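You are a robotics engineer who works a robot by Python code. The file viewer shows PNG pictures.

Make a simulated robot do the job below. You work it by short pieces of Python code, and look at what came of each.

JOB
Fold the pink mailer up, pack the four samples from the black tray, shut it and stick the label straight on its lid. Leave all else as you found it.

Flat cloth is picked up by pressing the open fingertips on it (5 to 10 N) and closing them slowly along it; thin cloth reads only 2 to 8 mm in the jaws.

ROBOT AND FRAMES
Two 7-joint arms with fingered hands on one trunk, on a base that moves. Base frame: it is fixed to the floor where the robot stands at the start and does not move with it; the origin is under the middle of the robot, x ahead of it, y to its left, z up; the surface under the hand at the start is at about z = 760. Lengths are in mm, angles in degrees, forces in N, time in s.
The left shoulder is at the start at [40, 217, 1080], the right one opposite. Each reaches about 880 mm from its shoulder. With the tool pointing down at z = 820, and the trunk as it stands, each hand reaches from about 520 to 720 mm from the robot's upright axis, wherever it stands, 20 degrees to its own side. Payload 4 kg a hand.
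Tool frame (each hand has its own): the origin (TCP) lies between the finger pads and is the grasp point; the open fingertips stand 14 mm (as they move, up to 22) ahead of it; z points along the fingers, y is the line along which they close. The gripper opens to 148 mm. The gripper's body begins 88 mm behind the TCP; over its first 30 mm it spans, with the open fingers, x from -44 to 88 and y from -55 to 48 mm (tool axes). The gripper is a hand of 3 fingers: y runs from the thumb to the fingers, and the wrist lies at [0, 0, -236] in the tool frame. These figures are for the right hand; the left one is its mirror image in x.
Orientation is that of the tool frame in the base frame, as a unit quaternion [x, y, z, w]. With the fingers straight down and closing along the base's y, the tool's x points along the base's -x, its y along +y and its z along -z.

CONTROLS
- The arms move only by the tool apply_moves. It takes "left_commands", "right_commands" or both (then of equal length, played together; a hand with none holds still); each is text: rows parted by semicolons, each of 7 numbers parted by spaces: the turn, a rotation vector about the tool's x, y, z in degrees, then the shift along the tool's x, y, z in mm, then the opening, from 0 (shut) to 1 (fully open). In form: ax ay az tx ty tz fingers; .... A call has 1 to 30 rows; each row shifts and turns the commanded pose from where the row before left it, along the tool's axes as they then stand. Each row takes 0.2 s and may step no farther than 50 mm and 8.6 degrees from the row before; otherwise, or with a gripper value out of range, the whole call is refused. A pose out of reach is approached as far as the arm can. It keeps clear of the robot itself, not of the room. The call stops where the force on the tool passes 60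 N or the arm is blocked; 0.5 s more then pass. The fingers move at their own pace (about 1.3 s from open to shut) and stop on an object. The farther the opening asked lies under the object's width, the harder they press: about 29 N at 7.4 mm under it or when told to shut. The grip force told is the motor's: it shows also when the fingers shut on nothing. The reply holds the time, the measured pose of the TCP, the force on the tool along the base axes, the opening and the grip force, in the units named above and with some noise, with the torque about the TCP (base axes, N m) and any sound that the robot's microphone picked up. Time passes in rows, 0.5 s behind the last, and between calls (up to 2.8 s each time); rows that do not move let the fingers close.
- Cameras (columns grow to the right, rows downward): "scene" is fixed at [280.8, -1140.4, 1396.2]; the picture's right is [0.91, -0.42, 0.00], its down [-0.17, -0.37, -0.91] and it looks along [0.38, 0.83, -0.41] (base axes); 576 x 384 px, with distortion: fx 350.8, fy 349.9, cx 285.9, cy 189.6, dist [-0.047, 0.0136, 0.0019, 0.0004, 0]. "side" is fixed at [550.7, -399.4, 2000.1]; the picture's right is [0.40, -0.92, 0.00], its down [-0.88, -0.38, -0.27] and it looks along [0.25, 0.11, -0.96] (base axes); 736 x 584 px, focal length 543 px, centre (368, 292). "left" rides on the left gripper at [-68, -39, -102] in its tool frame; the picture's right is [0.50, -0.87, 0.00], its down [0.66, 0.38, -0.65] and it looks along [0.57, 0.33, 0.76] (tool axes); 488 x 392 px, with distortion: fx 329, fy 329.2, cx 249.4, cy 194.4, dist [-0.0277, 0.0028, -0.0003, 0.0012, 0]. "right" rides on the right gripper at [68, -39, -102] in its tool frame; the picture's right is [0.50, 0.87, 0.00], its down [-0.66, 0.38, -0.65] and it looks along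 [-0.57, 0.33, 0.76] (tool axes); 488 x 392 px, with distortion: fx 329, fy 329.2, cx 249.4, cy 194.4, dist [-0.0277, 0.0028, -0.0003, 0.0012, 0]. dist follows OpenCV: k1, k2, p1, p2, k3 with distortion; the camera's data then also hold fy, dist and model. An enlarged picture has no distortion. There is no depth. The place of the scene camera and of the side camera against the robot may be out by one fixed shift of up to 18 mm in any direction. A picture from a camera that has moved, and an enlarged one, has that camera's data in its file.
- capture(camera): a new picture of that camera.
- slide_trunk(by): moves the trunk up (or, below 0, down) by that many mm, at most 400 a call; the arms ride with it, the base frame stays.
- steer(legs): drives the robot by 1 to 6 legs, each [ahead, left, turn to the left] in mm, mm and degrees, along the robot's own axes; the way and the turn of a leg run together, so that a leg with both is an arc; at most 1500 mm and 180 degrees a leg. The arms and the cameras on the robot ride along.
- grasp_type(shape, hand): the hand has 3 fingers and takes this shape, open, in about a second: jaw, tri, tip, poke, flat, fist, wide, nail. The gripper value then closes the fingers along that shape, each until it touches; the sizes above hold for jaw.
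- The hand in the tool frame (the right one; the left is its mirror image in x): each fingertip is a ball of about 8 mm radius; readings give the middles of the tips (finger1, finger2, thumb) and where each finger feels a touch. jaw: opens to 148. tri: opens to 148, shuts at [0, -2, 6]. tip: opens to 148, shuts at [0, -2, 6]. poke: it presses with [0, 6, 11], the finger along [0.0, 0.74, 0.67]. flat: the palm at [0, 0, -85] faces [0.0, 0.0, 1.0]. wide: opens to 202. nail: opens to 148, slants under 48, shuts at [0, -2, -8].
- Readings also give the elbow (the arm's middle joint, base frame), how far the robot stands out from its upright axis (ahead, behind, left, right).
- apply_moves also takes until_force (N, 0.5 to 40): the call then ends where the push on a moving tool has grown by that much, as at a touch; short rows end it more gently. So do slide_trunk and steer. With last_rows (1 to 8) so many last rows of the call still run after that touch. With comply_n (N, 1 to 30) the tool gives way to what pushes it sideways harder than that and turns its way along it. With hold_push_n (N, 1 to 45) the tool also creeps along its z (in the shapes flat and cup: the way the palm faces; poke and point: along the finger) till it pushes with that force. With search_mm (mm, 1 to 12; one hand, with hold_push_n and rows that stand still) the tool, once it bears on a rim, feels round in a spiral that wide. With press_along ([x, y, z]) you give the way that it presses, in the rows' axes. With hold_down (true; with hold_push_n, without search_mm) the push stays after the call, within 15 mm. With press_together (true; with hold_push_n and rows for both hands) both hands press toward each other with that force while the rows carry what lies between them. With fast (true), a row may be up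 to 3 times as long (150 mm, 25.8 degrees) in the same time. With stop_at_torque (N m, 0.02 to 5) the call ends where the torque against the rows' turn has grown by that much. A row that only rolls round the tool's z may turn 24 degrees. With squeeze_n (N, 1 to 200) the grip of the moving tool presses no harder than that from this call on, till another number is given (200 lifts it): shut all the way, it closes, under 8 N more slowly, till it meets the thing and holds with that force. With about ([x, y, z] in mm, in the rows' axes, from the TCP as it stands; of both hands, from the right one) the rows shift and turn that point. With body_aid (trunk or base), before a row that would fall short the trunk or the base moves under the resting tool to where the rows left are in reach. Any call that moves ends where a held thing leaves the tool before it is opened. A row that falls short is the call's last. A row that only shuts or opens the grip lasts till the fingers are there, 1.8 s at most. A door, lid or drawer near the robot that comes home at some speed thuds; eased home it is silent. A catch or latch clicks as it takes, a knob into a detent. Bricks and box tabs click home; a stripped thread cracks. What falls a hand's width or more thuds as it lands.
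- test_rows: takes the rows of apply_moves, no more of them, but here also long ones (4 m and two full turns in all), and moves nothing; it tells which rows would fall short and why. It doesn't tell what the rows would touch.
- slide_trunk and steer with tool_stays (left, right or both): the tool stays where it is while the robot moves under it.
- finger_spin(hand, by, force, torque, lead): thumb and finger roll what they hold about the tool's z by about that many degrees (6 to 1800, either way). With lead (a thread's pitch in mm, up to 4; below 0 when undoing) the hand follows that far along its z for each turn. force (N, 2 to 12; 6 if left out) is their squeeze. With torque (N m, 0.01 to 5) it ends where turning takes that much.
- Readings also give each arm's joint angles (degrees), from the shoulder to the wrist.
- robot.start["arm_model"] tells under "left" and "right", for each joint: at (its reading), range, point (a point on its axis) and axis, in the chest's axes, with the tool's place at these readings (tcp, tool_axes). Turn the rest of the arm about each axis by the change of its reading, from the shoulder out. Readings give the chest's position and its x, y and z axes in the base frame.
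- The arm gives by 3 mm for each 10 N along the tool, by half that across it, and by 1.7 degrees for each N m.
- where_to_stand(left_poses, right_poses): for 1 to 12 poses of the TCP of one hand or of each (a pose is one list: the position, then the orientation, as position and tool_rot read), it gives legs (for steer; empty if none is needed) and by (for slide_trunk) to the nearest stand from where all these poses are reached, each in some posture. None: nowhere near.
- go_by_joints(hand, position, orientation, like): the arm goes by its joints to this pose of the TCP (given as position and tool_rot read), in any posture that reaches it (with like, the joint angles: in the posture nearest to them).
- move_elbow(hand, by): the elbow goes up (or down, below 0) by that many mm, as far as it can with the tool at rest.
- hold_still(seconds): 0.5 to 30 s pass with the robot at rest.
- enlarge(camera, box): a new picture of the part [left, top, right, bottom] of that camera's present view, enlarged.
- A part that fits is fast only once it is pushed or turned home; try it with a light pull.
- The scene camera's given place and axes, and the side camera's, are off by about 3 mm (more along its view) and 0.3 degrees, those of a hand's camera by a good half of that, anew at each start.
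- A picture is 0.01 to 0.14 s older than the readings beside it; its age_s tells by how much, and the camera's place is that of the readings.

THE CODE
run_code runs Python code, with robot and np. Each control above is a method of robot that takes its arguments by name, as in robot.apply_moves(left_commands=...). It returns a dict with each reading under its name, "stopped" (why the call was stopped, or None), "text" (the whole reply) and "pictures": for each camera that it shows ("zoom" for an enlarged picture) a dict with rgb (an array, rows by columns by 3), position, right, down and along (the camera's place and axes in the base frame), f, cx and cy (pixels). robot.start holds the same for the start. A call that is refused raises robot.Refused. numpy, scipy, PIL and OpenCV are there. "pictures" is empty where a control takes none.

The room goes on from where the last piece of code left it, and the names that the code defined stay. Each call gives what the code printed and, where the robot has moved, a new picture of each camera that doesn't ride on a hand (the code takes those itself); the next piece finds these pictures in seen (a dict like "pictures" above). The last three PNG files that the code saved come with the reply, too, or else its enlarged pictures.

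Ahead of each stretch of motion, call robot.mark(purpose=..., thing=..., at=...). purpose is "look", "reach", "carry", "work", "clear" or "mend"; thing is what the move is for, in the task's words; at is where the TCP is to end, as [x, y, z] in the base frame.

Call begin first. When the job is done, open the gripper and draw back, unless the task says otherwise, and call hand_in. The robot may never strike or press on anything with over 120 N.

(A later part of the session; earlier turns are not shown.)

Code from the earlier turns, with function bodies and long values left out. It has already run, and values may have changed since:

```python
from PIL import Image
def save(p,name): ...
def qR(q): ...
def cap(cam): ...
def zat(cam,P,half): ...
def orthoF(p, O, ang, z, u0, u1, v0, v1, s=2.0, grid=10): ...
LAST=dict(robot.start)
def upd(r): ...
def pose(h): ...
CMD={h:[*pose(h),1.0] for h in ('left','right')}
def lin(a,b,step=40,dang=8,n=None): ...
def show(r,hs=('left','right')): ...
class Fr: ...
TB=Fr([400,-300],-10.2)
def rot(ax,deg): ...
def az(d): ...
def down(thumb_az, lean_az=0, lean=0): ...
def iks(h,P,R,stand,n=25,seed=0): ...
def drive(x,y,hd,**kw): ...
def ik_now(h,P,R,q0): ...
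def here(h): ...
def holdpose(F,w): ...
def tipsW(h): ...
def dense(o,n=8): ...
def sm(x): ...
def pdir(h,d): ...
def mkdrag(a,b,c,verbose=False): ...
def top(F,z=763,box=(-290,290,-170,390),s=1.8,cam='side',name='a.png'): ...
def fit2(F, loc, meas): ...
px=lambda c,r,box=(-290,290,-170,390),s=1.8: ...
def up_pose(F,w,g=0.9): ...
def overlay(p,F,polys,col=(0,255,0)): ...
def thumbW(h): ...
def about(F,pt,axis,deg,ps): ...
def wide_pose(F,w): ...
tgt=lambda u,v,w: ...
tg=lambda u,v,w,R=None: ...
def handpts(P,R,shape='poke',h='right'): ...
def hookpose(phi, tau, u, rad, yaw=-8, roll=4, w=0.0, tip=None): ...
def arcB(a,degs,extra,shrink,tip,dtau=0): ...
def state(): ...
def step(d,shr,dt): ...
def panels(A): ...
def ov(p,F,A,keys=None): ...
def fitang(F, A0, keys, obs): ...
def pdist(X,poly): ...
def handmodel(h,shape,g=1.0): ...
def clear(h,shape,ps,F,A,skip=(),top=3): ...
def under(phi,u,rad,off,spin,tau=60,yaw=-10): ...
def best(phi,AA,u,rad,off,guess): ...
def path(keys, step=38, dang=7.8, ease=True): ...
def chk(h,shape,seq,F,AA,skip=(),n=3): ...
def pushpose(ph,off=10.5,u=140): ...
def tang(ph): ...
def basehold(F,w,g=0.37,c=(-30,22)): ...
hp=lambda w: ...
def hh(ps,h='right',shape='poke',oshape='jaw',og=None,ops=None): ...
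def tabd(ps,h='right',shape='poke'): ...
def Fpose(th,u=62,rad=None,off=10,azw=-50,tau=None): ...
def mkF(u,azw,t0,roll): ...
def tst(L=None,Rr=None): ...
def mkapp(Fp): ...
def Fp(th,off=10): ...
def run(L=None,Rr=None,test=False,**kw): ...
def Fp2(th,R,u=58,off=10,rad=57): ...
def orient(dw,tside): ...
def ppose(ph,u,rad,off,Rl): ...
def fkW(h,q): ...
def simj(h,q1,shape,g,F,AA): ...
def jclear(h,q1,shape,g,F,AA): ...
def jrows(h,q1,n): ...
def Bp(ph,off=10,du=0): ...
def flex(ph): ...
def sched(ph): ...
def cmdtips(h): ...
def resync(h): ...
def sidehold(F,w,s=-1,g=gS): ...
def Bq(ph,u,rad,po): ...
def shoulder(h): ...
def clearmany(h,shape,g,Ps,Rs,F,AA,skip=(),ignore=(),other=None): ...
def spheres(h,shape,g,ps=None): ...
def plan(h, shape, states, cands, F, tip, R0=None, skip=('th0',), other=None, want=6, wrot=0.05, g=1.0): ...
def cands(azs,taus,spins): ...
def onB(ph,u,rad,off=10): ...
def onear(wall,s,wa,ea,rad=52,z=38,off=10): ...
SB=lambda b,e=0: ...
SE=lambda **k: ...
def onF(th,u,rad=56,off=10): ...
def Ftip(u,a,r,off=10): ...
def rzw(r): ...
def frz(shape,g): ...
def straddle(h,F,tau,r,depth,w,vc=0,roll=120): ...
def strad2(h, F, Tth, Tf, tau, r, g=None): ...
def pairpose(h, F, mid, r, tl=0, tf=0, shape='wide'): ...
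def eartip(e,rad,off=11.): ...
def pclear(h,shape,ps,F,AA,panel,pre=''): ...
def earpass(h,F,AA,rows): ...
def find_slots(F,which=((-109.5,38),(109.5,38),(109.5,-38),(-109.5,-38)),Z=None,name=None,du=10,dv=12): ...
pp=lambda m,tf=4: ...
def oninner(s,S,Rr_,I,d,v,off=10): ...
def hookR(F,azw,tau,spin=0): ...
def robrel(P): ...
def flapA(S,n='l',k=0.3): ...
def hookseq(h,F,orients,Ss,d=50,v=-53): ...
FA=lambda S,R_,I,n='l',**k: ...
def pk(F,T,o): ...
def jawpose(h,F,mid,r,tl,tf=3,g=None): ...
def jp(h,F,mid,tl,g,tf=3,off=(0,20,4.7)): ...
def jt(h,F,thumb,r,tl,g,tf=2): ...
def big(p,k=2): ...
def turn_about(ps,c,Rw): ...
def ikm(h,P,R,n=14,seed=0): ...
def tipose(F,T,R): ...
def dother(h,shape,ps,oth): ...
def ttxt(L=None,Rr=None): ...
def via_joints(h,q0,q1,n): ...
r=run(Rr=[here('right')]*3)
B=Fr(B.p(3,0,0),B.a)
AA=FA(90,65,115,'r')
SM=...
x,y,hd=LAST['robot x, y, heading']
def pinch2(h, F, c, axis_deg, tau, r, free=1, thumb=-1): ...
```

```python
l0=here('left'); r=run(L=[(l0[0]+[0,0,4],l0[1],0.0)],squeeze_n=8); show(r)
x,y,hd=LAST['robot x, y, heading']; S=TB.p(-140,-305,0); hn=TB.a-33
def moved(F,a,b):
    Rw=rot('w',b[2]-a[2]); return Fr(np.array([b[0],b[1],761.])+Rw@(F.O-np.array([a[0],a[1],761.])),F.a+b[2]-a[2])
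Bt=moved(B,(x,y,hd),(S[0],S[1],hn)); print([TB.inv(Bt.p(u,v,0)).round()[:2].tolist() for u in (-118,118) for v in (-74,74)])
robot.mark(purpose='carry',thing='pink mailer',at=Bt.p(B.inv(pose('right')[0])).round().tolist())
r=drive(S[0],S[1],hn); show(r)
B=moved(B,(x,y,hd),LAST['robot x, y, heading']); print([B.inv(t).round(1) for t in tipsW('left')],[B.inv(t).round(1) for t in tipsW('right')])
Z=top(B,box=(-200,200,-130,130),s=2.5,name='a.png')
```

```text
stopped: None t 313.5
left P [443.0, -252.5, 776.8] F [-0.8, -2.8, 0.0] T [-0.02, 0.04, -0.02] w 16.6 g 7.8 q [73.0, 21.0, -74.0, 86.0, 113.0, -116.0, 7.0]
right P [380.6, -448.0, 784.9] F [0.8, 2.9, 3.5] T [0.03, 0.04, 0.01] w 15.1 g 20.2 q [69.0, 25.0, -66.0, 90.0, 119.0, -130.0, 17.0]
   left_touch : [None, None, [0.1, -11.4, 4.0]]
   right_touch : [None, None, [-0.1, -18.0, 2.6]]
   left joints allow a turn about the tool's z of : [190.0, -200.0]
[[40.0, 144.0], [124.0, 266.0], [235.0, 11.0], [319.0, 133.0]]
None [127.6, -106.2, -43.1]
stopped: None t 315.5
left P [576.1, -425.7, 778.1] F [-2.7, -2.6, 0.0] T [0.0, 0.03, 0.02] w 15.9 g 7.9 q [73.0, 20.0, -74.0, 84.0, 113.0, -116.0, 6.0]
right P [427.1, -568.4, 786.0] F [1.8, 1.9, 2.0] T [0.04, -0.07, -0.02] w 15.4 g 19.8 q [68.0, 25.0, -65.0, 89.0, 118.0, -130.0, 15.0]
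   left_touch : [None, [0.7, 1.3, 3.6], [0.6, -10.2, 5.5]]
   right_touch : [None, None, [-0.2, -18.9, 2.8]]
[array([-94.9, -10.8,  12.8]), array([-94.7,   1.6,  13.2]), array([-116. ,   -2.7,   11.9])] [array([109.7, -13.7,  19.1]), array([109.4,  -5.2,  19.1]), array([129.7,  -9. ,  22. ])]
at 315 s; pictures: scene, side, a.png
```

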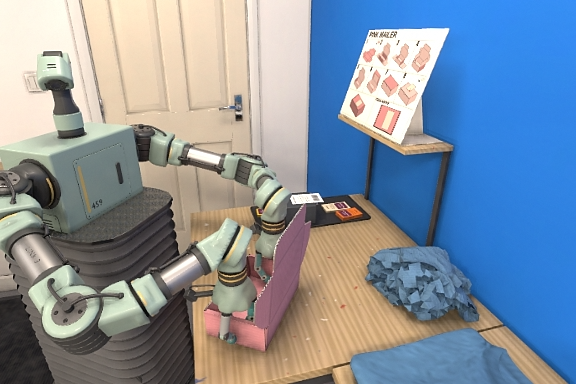

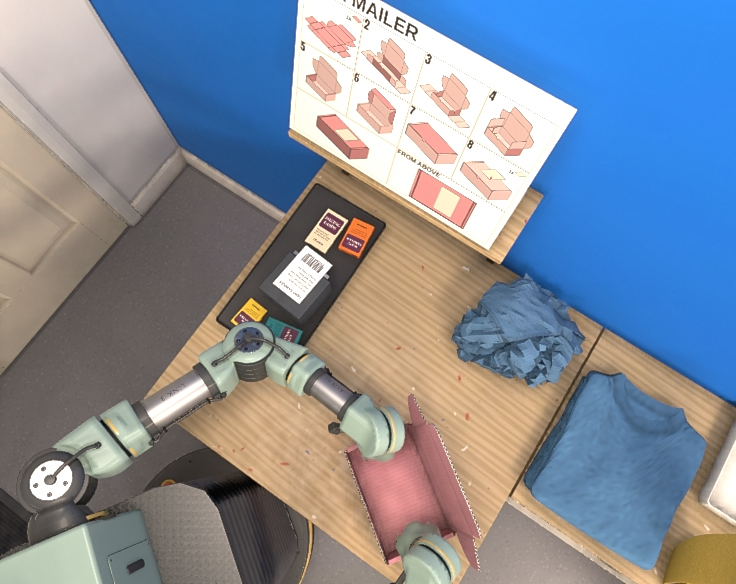

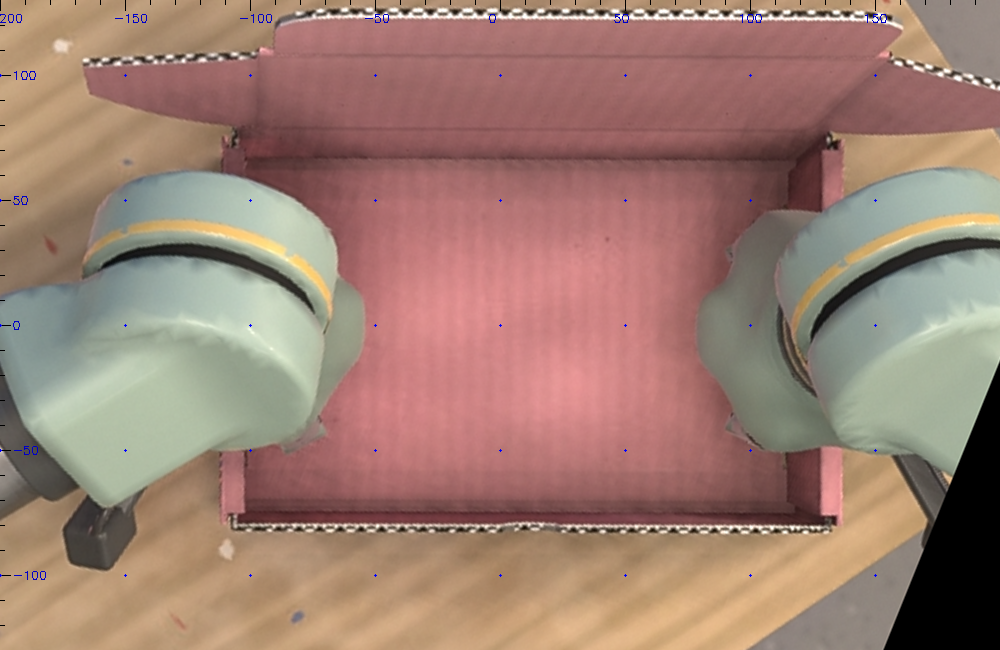

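```python
B=fit2(B,[(107.5,-70.5),(107.5,70.5),(-107.5,70.5)],[(114.8,-74.4),(115.6,66),(-101.2,67.2)])
A={'B':85,'L':-2,'F':87,'Wr':11,'EBr':90,'EFr':90,'EBl':90,'EFl':90,'Sl':90,'Rl':90,'Il':90,'Sr':90,'Rr':65,'Ir':115}
print(resync('left'),resync('right'),B.inv(pose('left')[0]).round(1),B.inv(pose('right')[0]).round(1))
l0=here('left'); g=0.22; la=(l0[0]+B.d([-3,0,2]),l0[1],g); lb=(l0[0]+B.d([-5,-3,72]),l0[1],g)
Rp=B.R(down(240+180,240,44)@rot([0,0,1],-20)); G=tipose(B,(110,-61,90),Rp); q0=np.array(LAST['left_joint angles'])
q1,e=ik_now('left',G[0],G[1],np.array([76,12,-86,122,68,-100,-45.])); Rs=via_joints('left',q0,q1,5); print(np.round(q1),e)
lc=(B.p(-80,-28,118),Rs[0],g)
s1=[la]+path([la,lb,lc],30); keys=[(lc[0],lc[1],1.0)]+[tipose(B,T,R_) for T,R_ in zip(((-25,-52,125),(25,-66,122),(70,-70,108)),Rs[1:])]+[G]; s2=path(keys,38,8.2)
oth=spheres('right','jaw',0.08); chk('left','jaw',s1[2:],B,A); chk('left','poke',s2,B,A); print([dother('left','poke',p,oth) for p in s2[-4:]]); ok=ttxt(L=s1+s2); print(ok,len(s1),len(s2))
if ok=='OK':
    robot.mark(purpose='clear',thing='left side wall of the pink mailer',at=lc[0].round().tolist())
    r=run(L=s1,squeeze_n=200); r=upd(robot.grasp_type(shape='poke',hand='left')); CMD['left'][2]=1.0
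    robot.mark(purpose='reach',thing='top of the right side wall of the pink mailer',at=G[0].round().tolist())
    r=run(L=s2); show(r); print(B.inv(tipsW('left')[2]).round(1))
    Image.fromarray(big({'rgb':ov(cap('left'),B,A,['Sr','Rr','Ir','F'])})).save('a.png'); Image.fromarray(big({'rgb':ov(cap('right'),B,A,['Sr','Rr','Ir','F'])})).save('b.png'); Image.fromarray(ov(zat('side',B.p(0,0,40),100),B,A,['Rl','Rr','F','B'])).save('c.png')
```

```text
fit [ 7.2 -3.8] -0.15 res [0.4 0.8 1.1]
[ 1.  -1.2  0. ] [ 0.4 -1.  -1. ] [-106.6    0.7   17.1] [99.7 -4.9 25. ]
[  79.    5.  -89.  115.   70. -103.  -49.] 0.024746517247456995
clearance [(-1.0, 'f10.0', 'Il', 0), (11.6, 'f10.0', 'Il', 1), (23.3, 'th0.0', 'Rl', 2)]
clearance [(7.0, 'th0.0', 'Ir', 10), (11.9, 'th0.0', 'Ir', 9), (22.4, 'th0.0', 'F', 8)]
[15.4, 10.3, 3.6, 0.5]
OK 7 11
stopped: None t 322.5
left P [380.1, -532.1, 856.9] F [-0.9, -0.2, 0.9] T [0.0, -0.02, 0.0] w 0.0 g 0.1 q [66.0, 3.0, -74.0, 116.0, 70.0, -118.0, -56.0]
right P [428.7, -569.2, 784.8] F [0.7, -0.2, 1.9] T [0.0, 0.03, 0.0] w 15.1 g 20.4 q [69.0, 25.0, -65.0, 89.0, 119.0, -130.0, 16.0]
   right_touch : [None, None, [0.4, -19.7, 3.1]]
   left joints allow a turn about the tool's z of : [160.0, -130.0]
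[109.4 -60.1  91.3]
at 323 s; pictures: scene, side, a.png, b.png, c.png
```

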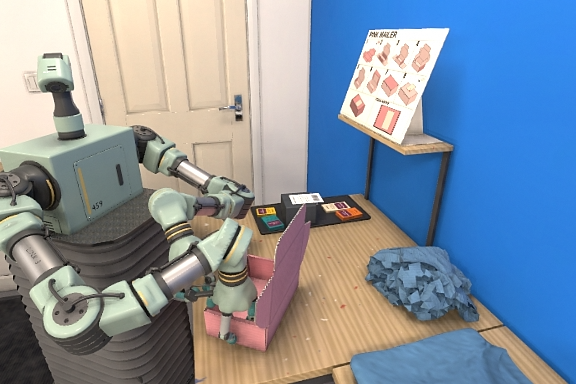

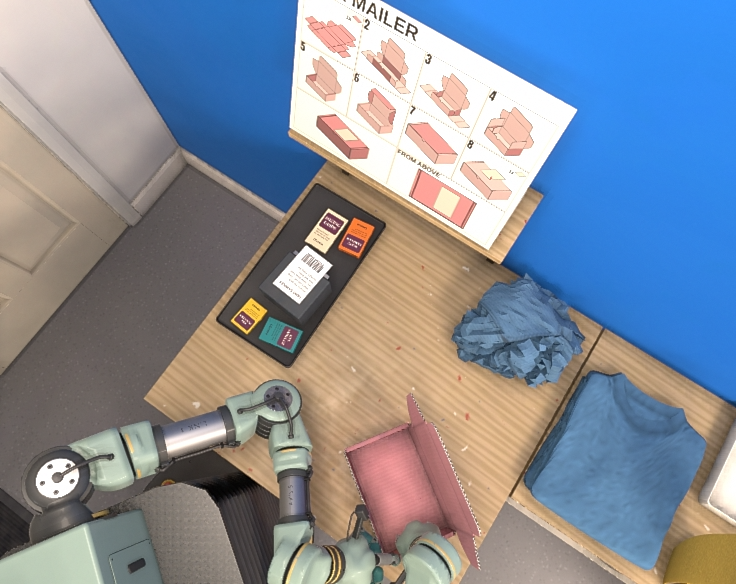

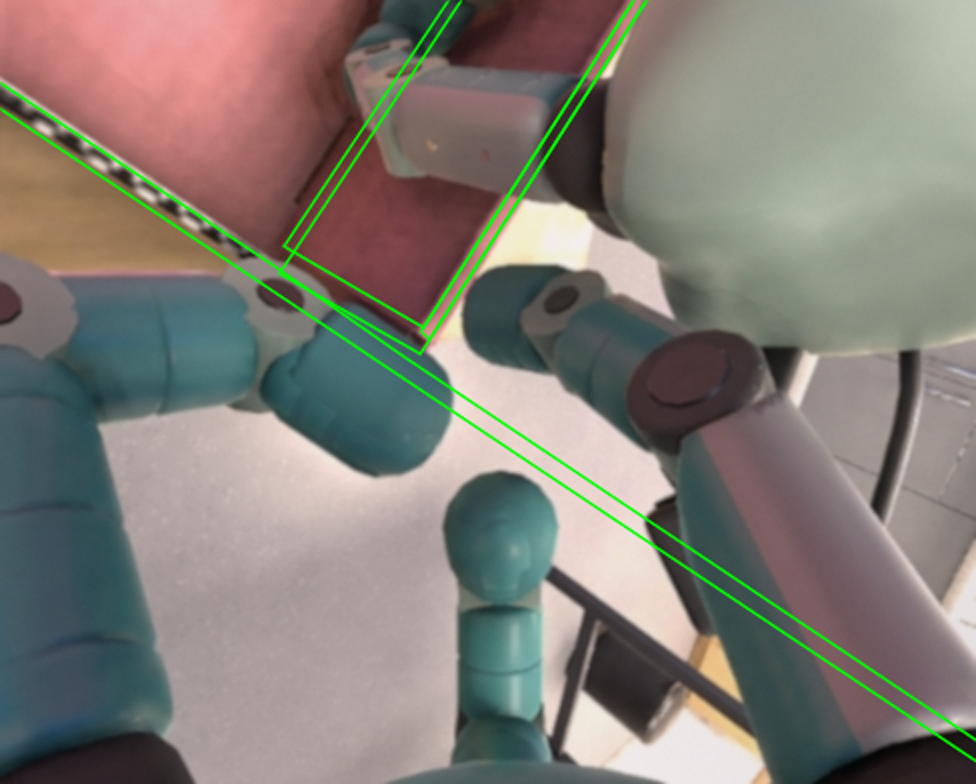

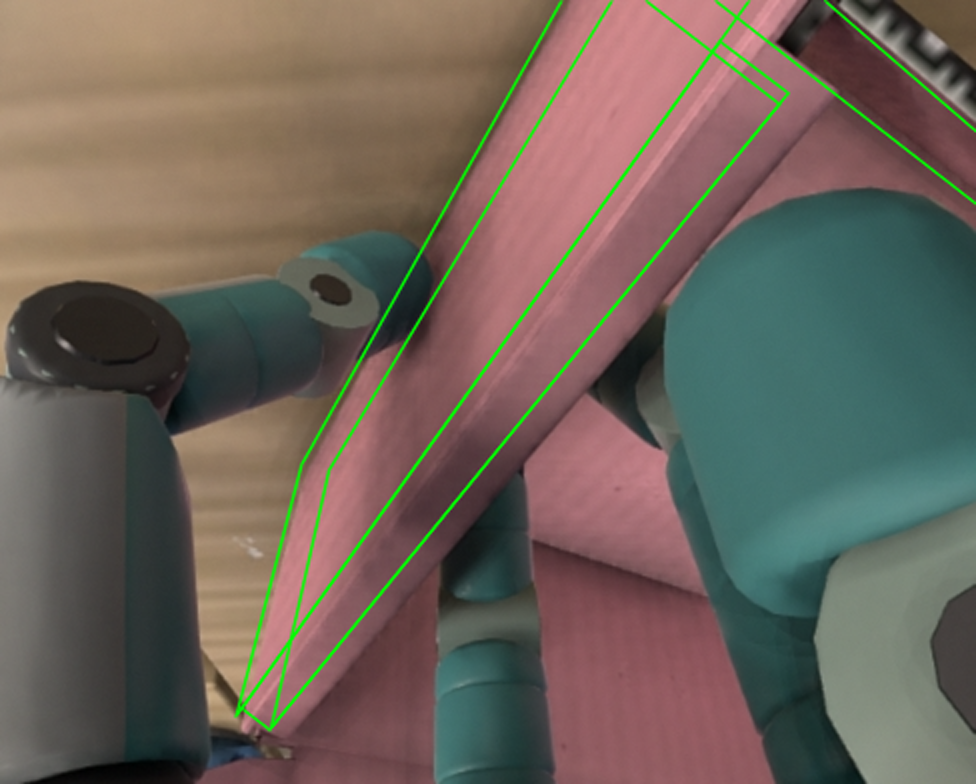

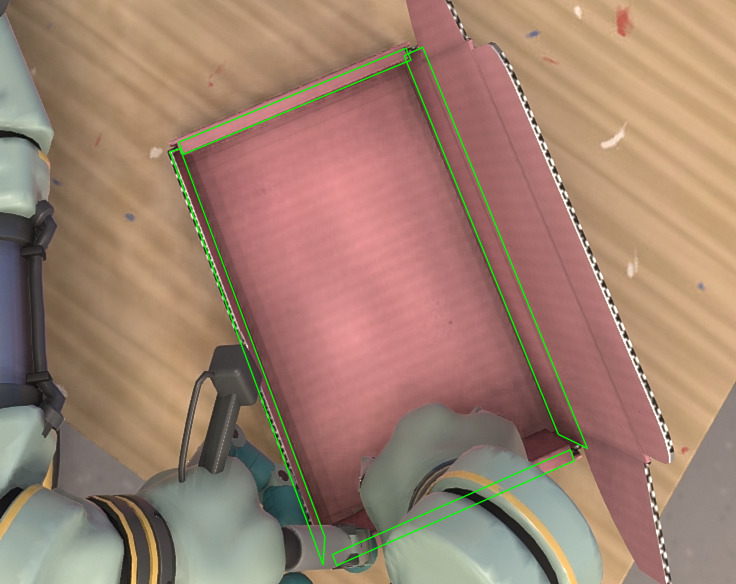

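```python
l0=here('left'); l1=(l0[0]+B.d([0,1,-6]),l0[1],1.0); l2=(l1[0]+[0,0,-22],l0[1],1.0)
robot.mark(purpose='work',thing='tabs of the right side wall of the pink mailer',at=(l1[0]+[0,0,-6]).round().tolist())
r=run(L=[l1]+lin(l1,l2,n=7),Rr=[here('right')],until_force=23,squeeze_n=12); show(r); print(B.inv(tipsW('left')[2]).round(1))
Image.fromarray(big(cap('left'))).save('a.png')
```

```text
stopped: stopped in row 8 (left hand): the force on the tool changed by as much as was asked; the commanded pose now lies on the row's line, as far along as the tool got t 324.9
left P [379.9, -533.7, 843.3] F [1.2, 0.8, 5.0] T [0.0, -0.05, 0.0] w 0.0 g 0.1 q [64.0, 3.0, -76.0, 116.0, 66.0, -116.0, -58.0]
right P [428.6, -569.4, 784.6] F [-0.6, 1.7, 1.0] T [-0.02, 0.02, -0.04] w 13.8 g 12.1 q [69.0, 25.0, -65.0, 88.0, 119.0, -130.0, 15.0]
   left_touch : [None, None, [-3.0, 1.1, 14.3]]
   right_touch : [None, None, [0.1, -18.9, 3.7]]
   left joints allow a turn about the tool's z of : [160.0, -120.0]
   right joints allow a turn about the tool's z of : [170.0, -200.0]
   heard : click, click
   stopped in row 8 (left hand) : the force on the tool changed by as much as was asked; the commanded pose now lies on the row's line, as far along as the tool got
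[110.7 -59.   77.8]
at 325 s; pictures: scene, side, a.png
```

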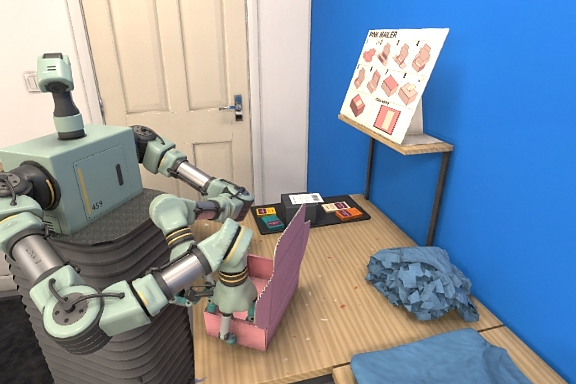

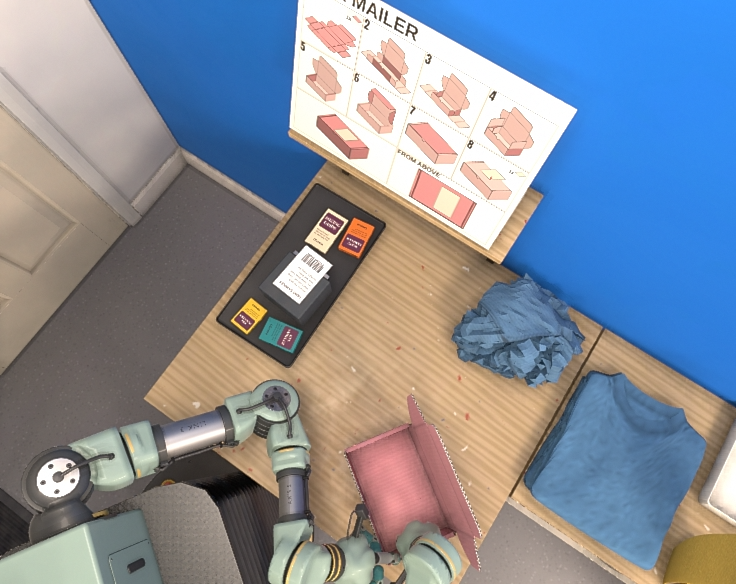

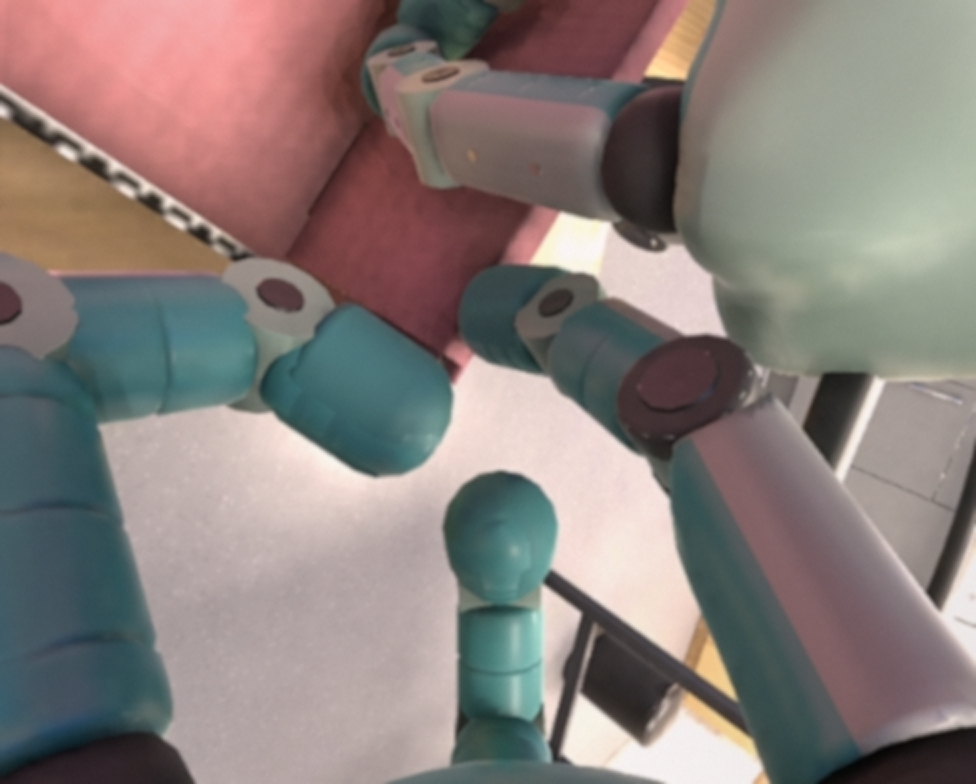

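```python
A.update(Rr=90,Ir=90)
def pinchp(F,c,axis_deg,tau,r,g=None):
    # the two fingers on a level line through c; thumb free on the far, upper side
    e=az(axis_deg); n=az(axis_deg+90); t=np.radians(tau); z=n*np.sin(t)-np.array([0,0,1.])*np.cos(t); up=n*np.cos(t)+np.array([0,0,1.])*np.sin(t)
    y=-up; Rm=np.array([np.cross(y,z),y,z]).T
    return (F.p(np.array(c,float)+up*r/2-z*6),F.R(Rm),(r-8)/74 if g is None else g)
def tri3(F,c,thumb_az,width,w):
    r=(width+14)/1.5; d=az(thumb_az); return (F.p(np.array([c[0],c[1],w+6.])-d*(r-7-width/2)),F.R(down(thumb_az)),(r-8)/74)
seed=np.array([70,35,-60,70,95,-100,0.])
def good(h,ps):
    out=[]
    for j7 in (-130,-45,45,130):
        s=seed.copy(); s[6]=j7; q,e=ik_now(h,ps[0],ps[1],s)
        if e<2 and not any(abs(q[6]-o[6])<40 for o in out): out.append(np.round(q).astype(int).tolist())
    return out
for nm,ps in (('cream',pinchp(TB,(-283,530,11),1,25,45)),('orange',pinchp(TB,(-213,556,11),9,28,45)),('put L',pinchp(B,(-42,5,12),0,25,41)),('put R',pinchp(B,(38,5,12),0,28,41)),
   ('teal',tri3(TB,(-221,266),281,54.5,12)),('put teal',tri3(B,(-42,5),0,54.5,24)),('yellow',tri3(TB,(-310,262),-3,48.5,11)),('put yellow',tri3(B,(30,5),0,48.5,27))):
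    print(nm,good('left',ps),clear('left','jaw',(ps[0],ps[1],ps[2]+0.06),B,A,top=2) if 'put' in nm else '')
```

```text
cream [[67, 51, -55, 54, 81, -87, -121]] 
orange [[73, 39, -59, 40, 72, -84, -113]] 
put L [[72, 14, -78, 97, 87, -115, -66]] [(-0.3, 'th0.5', 'B'), (0.1, 'f10.0', 'base')]
put R [[72, 3, -80, 89, 82, -116, -62]] [(-0.0, 'f10.0', 'base'), (-0.0, 'f20.0', 'base')]
teal [[74, 66, -79, 107, 117, -107, 118]] 
put teal [[75, 10, -72, 77, 116, -126, -164], [104, 6, -124, 77, 134, -74, 170]] [(-11.3, 'cam', 'L'), (6.1, 'f12.0', 'L')]
yellow [] 
put yellow [[76, -1, -72, 66, 113, -125, -164], [104, -5, -126, 66, 141, -75, 170]] [(-11.0, 'cam', 'L'), (7.5, 'f12.0', 'L')]
at 325 s; pictures: none, as the robot has not moved
```

```python
print(resync('left'),resync('right'))
l0=here('left'); r0=here('right'); q0=np.array(LAST['left_joint angles'])
PRE=pinchp(TB,(-283,518,48),1,25,45,g=1.0); q1=np.array(good('left',PRE)[0],float); Rs=via_joints('left',q0,q1,6)
def tcp(F,T,R,g=1.0): return (F.p(T),R,g)
kl=[l0,tipose(B,(100,-70,100),l0[1]),tipose(B,(40,-82,125),Rs[0]),tcp(B,(-70,-85,135),Rs[1]),tcp(TB,(-60,250,140),Rs[2]),tcp(TB,(-170,390,140),Rs[3])]
sl=path(kl,44,8.3)
ra=(r0[0]+B.d([3,0,2]),r0[1],0.22); rb=(r0[0]+B.d([8,-2,70]),r0[1],0.22); rc=(r0[0]+B.d([85,-10,125]),r0[1],0.22)
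sr=[r0]*3+[ra]+path([ra,rb,rc],30)
chk('left','poke',sl[1:],B,A); chk('right','jaw',sr[5:],B,A); ok=ttxt(L=sl,Rr=sr); print(ok,len(sl),len(sr))
k2=[sl[-1],tcp(TB,(-255,500,118),Rs[4]),PRE]; s2=path(k2,36,8); print(ttxt(L=sl+s2))
print([TB.inv(p[0]-236*p[1][:,2]).round().tolist() for p in s2])
if ok=='OK':
    robot.mark(purpose='reach',thing='cream sample',at=PRE[0].round().tolist())
    r=run(L=sl,Rr=sr,squeeze_n=200); r=upd(robot.grasp_type(shape='jaw',hand='left')); show(r)
    Z=top(B,z=832,box=(-200,200,-130,130),s=2.5,name='a.png'); save(zat('scene',B.p(0,0,60),60),'b.png')
```

```text
[ 0.2  1.3 -0.5] [-0.9 -0.2  0.7]
clearance [(44.8, 'th0.0', 'F', 0), (48.7, 'th0.0', 'F', 1), (50.3, 'th0.0', 'F', 2)]
clearance [(2.7, 'th0.0', 'Rr', 0), (18.3, 'f20.0', 'Ir', 1), (35.4, 'f20.0', 'Rr', 2)]
OK 14 11
OK
[[-211.0, 311.0, 349.0], [-228.0, 338.0, 347.0], [-244.0, 364.0, 342.0], [-260.0, 391.0, 334.0], [-272.0, 413.0, 317.0], [-279.0, 429.0, 291.0], [-282.0, 436.0, 277.0]]
stopped: None t 330.1
left P [813.3, -201.8, 903.3] F [-0.5, 0.4, -0.6] T [0.0, -0.02, 0.0] w 147.1 g 0.1 q [68.0, 57.0, -51.0, 104.0, 101.0, -122.0, -86.0]
right P [361.1, -621.6, 910.3] F [0.0, 0.0, -1.1] T [-0.02, 0.0, 0.0] w 32.5 g 0.1 q [86.0, 38.0, -70.0, 94.0, 140.0, -136.0, 17.0]
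at 330 s; pictures: scene, side, a.png, b.png
```

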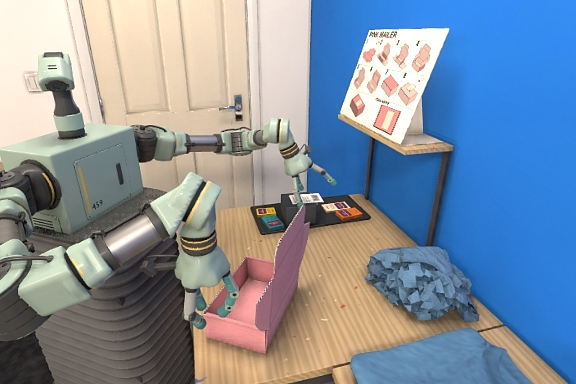

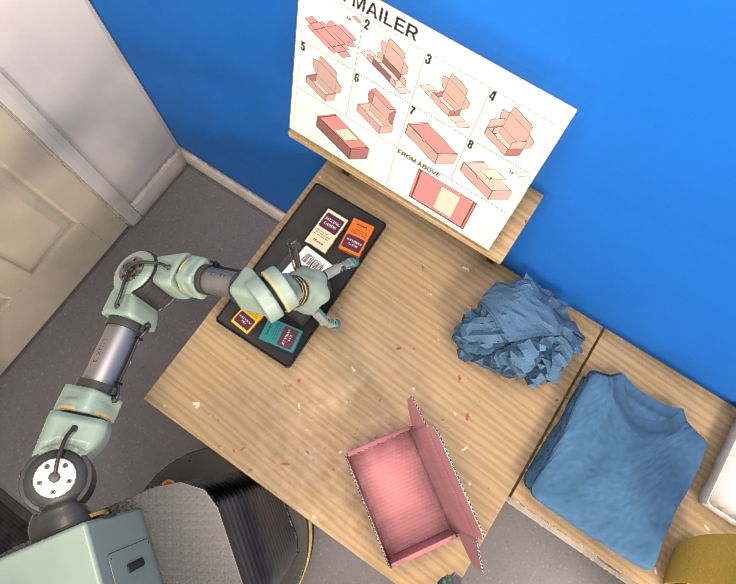

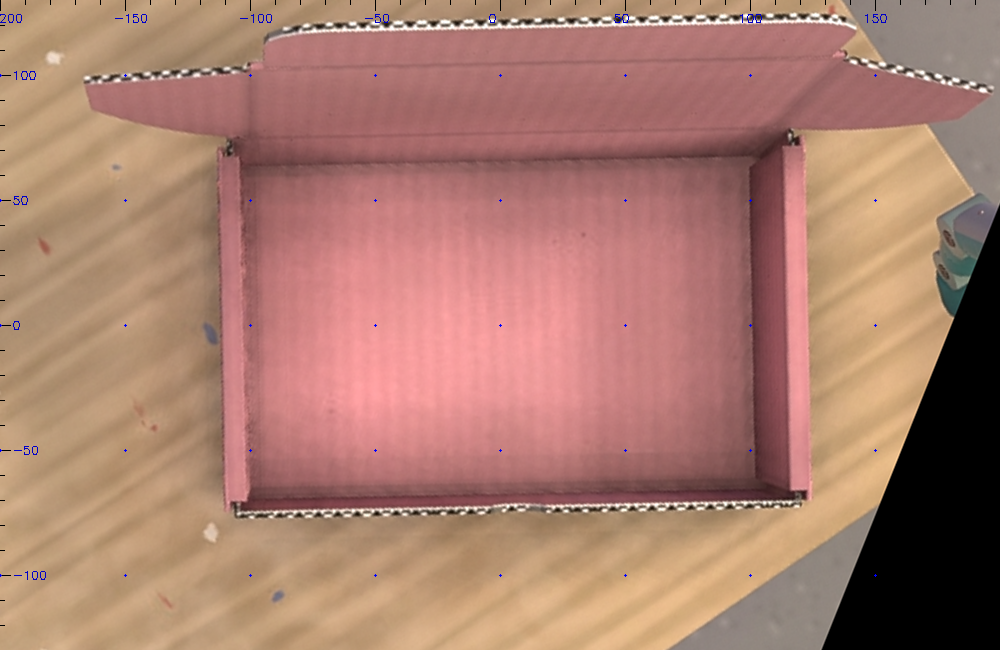

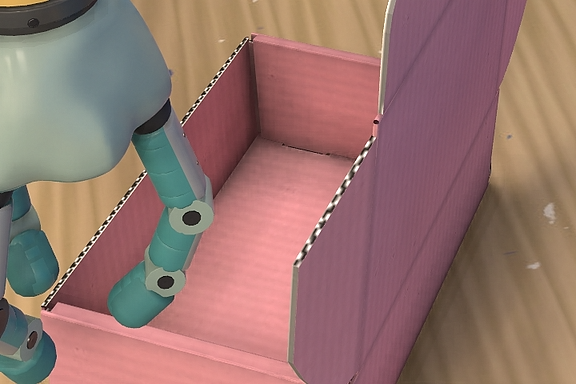

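```python
import inspect
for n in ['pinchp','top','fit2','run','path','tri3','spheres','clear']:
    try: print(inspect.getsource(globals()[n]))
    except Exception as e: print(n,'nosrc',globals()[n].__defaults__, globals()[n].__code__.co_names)
p=cap('side'); save(p,'a.png') if False else None
print(type(p), p.keys() if isinstance(p,dict) else '')
```

```text
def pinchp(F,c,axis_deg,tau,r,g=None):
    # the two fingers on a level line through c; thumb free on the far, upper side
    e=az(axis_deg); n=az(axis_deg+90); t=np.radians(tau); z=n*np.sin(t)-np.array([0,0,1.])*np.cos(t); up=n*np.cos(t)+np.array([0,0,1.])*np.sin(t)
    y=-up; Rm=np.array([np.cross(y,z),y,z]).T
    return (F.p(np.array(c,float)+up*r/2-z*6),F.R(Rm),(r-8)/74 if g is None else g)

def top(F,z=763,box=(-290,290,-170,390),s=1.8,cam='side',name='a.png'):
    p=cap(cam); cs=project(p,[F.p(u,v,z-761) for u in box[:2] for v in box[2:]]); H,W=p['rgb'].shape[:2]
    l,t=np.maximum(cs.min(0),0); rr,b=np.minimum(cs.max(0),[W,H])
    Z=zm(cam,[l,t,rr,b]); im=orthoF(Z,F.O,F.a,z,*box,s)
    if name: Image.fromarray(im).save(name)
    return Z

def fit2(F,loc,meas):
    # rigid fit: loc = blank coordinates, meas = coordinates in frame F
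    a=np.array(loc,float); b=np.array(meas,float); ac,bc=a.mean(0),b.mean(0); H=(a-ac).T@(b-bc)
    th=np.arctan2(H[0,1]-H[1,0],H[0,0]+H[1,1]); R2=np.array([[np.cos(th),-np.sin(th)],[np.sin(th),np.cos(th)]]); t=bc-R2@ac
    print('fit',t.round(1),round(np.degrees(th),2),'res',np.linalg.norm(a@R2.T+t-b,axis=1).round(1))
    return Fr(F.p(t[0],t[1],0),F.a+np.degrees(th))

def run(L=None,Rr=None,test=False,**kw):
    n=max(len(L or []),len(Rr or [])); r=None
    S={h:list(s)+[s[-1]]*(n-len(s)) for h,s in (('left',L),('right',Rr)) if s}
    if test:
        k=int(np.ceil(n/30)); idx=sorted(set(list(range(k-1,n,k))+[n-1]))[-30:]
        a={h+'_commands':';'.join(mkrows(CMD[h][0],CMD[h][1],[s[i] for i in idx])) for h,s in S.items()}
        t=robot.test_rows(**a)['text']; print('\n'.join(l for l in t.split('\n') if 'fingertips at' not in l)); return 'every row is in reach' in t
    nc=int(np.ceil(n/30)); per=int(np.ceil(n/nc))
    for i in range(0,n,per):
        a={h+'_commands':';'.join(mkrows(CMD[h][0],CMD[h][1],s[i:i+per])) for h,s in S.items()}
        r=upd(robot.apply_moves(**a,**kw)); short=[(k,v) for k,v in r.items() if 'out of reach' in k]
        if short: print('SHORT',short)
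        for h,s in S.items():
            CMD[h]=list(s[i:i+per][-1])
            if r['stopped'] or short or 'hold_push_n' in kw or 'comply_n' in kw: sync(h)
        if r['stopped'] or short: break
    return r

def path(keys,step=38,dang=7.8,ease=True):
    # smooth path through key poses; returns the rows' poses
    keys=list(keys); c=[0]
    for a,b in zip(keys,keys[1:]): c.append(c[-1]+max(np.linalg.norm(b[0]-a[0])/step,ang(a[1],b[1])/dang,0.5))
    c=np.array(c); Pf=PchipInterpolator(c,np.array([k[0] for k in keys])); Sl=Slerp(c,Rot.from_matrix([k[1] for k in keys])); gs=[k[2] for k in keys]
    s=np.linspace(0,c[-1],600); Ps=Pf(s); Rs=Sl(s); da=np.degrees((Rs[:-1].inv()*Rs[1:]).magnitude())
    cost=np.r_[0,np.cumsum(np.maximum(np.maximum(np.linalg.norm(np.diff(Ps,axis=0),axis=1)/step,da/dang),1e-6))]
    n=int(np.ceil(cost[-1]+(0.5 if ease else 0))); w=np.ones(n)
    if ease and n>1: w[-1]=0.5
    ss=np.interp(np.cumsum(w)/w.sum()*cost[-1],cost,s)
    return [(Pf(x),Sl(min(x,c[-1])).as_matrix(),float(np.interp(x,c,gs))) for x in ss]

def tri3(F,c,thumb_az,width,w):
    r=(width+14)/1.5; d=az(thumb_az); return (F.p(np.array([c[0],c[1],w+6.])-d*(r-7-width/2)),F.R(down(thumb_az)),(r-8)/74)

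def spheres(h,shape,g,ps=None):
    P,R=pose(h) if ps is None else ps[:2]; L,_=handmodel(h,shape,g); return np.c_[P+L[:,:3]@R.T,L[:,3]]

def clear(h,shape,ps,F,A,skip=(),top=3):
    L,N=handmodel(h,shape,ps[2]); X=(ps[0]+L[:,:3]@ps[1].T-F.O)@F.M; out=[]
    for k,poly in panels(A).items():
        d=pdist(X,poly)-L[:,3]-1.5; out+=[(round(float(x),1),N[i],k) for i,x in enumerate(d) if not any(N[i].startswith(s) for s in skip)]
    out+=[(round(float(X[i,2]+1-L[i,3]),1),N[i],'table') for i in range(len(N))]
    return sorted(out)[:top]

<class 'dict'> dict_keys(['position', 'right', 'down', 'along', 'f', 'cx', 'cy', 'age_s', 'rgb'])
at 330 s; pictures: none, as the robot has not moved
```

```python
Z=top(B,z=761+69,box=(-200,200,-130,200),s=2.4,name='a.png')
Z2=top(TB,z=761+15,box=(-400,-130,190,650),s=2.0,name='b.png')
p=cap('left'); Image.fromarray(big(p)).save('c.png')
```

```text
at 330 s; pictures: a.png, b.png, c.png
```

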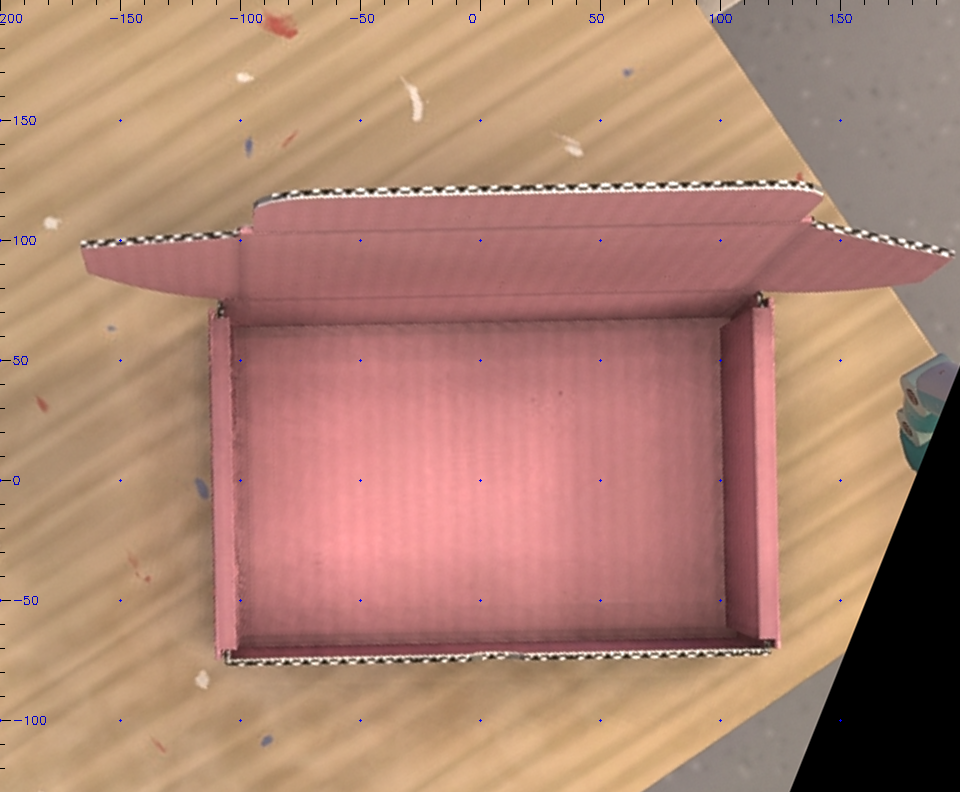

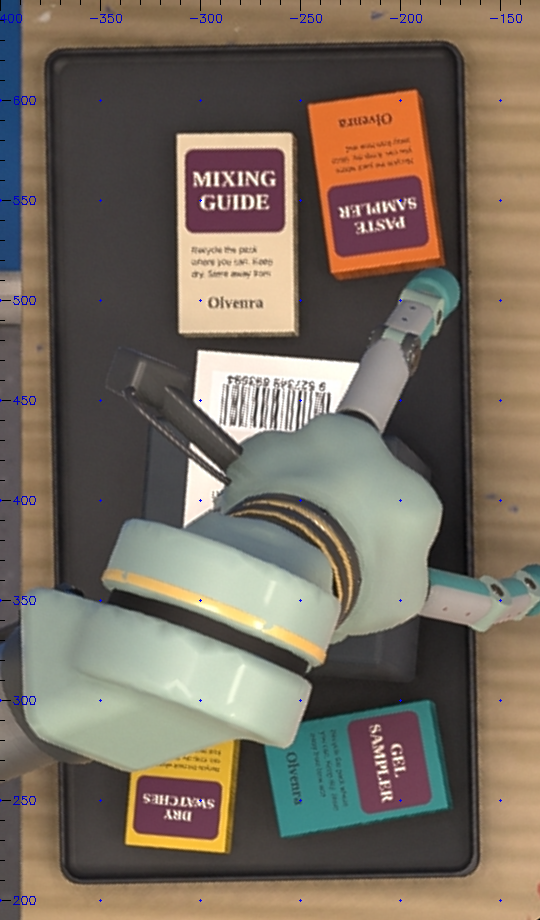

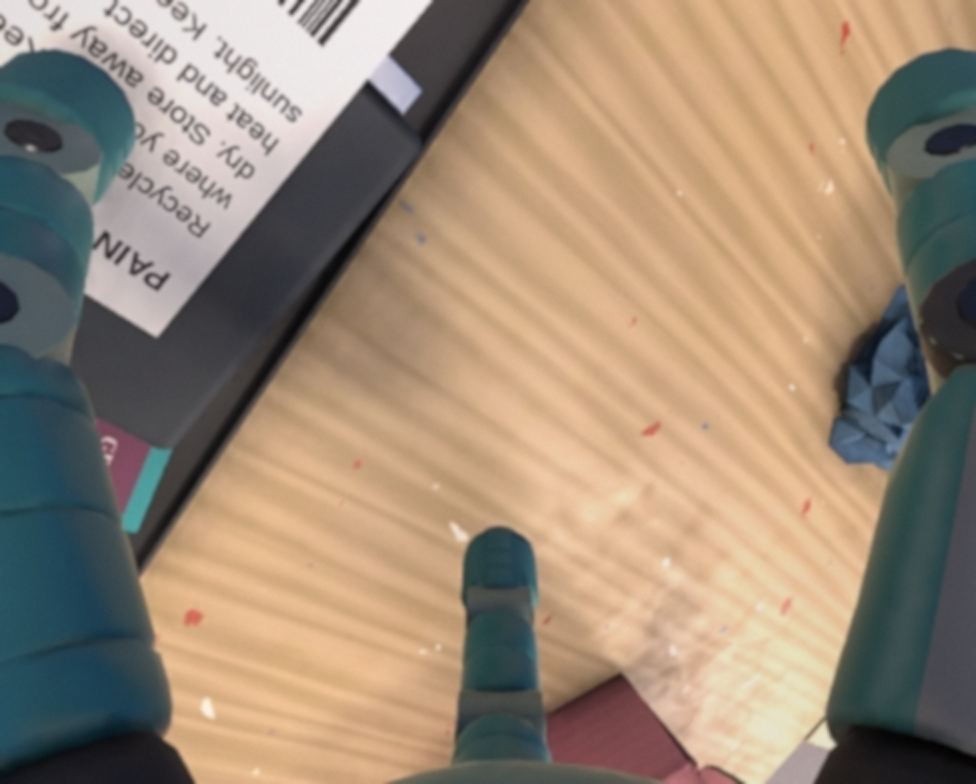

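```python
B=fit2(B,[(-112.5,70),(-112.5,-70),(112.5,70),(112.5,-70)],[(-107.7,68.9),(-105.6,-71),(118.1,72.7),(120.4,-67.5)])
print(B.O,B.a)
Q=lambda L,w:np.array([(u,v,w) for u,v in L],float)
def prism(name,L,w0,w1):
    o={name+'_top':Q(L,w1)}
    for i in range(len(L)):
        a,b=L[i],L[(i+1)%len(L)]; o[name+'_s%d'%i]=np.array([(*a,w0),(*b,w0),(*b,w1),(*a,w1)],float)
    return o
SC={'yellow':([(-337,228.6),(-287.6,226),(-283.4,294.9),(-330.8,296.8)],14),'teal':([(-257,231),(-175,247),(-185,300),(-267,284.7)],18),'cream':([(-309.5,483.6),(-254,485.4),(-254.8,584),(-311.7,583)],14),'orange':([(-233,513.7),(-180.4,522.7),(-192.5,606),(-245,596)],17)}
LAB=[(-289.5,345),(-214.8,339),(-204.5,452.6),(-279,459)]
def trayobs(without=()):
    o={'label':Q(LAB,79.4)}; o.update(prism('disp',[(-312,319.5),(-195,310),(-187,418),(-306,426)],0,79))
    for k,(L,w) in SC.items():
        if k not in without: o.update(prism(k,L,0,w))
    o.update(prism('rimR',[(-168,212),(-162,212),(-167,627),(-172,627)],0,8)); o.update(prism('rimF',[(-368,211),(-163,211),(-163,217.5),(-368,217.5)],0,8)); o.update(prism('rimL',[(-371,211),(-366,211),(-372,627),(-377,627)],0,8))
    o['shelf']=Q([(-500,553),(400,553),(400,800),(-500,800)],339); o['shelff']=np.array([(-500,553,339),(400,553,339),(400,553,357),(-500,553,357)],float)
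    return o
def clrT(h,shape,ps,obs,top=3,skip=()):
    L,N=handmodel(h,shape,ps[2]); X=(ps[0]+L[:,:3]@ps[1].T-TB.O)@TB.M; out=[]
    for k,poly in obs.items():
        d=pdist(X,poly)-L[:,3]; out+=[(round(float(x),1),N[i],k) for i,x in enumerate(d) if not any(N[i].startswith(s) for s in skip)]
    return sorted(out)[:top]
def tipsF(F,h,ps):
    L,N=handmodel(h,'jaw',ps[2]); return {n:F.inv(ps[0]+ps[1]@L[i,:3]).round(1).tolist() for i,n in enumerate(N) if n.endswith('0.0') or n in('cam','wrist')}
PRE=pinchp(TB,(-283,518,48),1,25,45); GC=pinchp(TB,(-283,530,11),1,25,45)
print(len(s2))
for i,ps in enumerate(s2):
    g=max(0.5,1-0.1*(i+1)); print(i,TB.inv(ps[0]).round(),g,clrT('left','jaw',(ps[0],ps[1],g),trayobs(),2))
print(clrT('left','jaw',GC,trayobs(),6)); print(tipsF(TB,'left',GC)); print(PRE[2])
```

```text
fit [6.3 0.8] 0.92 res [0.4 0.5 0.5 0.5]
[ 496.78858889 -506.01252287  761.        ] -43.7518605622086
7
0 [-190.  416.  139.] 0.9 [(30.0, 'f10.0', 'label'), (30.4, 'f10.0', 'disp_top')]
1 [-210.  442.  136.] 0.8 [(28.4, 'f10.0', 'label'), (29.1, 'f10.0', 'disp_s2')]
2 [-230.  468.  130.] 0.7 [(24.8, 'f10.0', 'label'), (26.3, 'f20.0', 'disp_s1')]
3 [-249.  493.  121.] 0.6 [(18.0, 'f20.0', 'label'), (23.1, 'f20.5', 'label')]
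4 [-267.  515.  104.] 0.5 [(26.0, 'f21.0', 'label'), (26.3, 'f20.5', 'label')]
5 [-278.  530.   77.] 0.5 [(26.4, 'f21.5', 'label'), (26.9, 'f22.0', 'label')]
6 [-283.  536.   63.] 0.5 [(23.6, 'f20.0', 'orange_s3'), (23.6, 'f20.0', 'orange_top')]
[(-4.8, 'f20.5', 'orange_s3'), (-4.8, 'f20.5', 'orange_top'), (-0.5, 'f20.0', 'orange_s3'), (0.5, 'f21.0', 'orange_s3'), (0.5, 'f21.0', 'orange_top'), (1.3, 'f20.0', 'cream_s1')]
{'th0.0': [-284.1, 591.2, 39.5], 'f10.0': [-322.0, 529.3, 11.0], 'f20.0': [-244.0, 530.7, 11.0], 'wrist': [-281.6, 448.1, 239.8], 'cam': [-357.2, 540.7, 140.2]}
0.5
at 330 s; pictures: none, as the robot has not moved
```

```python
gs=[0.9,0.8,0.7,0.62,0.56,0.56,0.56]
s=[(p[0],p[1],g) for p,g in zip(s2,gs)]
t=ttxt(L=s); print(t)
if t=='OK':
    robot.mark(purpose='reach',thing='cream sample',at=[float(x) for x in GC[0]])
    r=run(L=s); show(r,('left',)); print(LAST['left_fingertips']); print([TB.inv(x).round(1) for x in tipsW('left')])
    p=cap('left'); im=orthoF(p,TB.O,TB.a,761+14,-360,-160,450,640,4); Image.fromarray(im).save('a.png'); Image.fromarray(big(p)).save('b.png')
```

```text
OK
stopped: None t 332.2
left P [977.4, -113.2, 823.9] F [-0.2, 0.3, -0.3] T [0.0, -0.01, 0.03] w 81.4 g 0.0 q [64.0, 52.0, -42.0, 61.0, 80.0, -100.0, -117.0]
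   left joints allow a turn about the tool's z of : [50.0, -360.0]
[[-42.8, 23.1, 5.6], [41.9, 24.2, 5.9], [-0.5, -49.1, 5.9]]
[array([-328.7,  515.9,   48.6]), array([-244.1,  516.3,   47.1]), array([-287.2,  582.3,   77.9])]
at 332 s; pictures: scene, side, a.png, b.png
```

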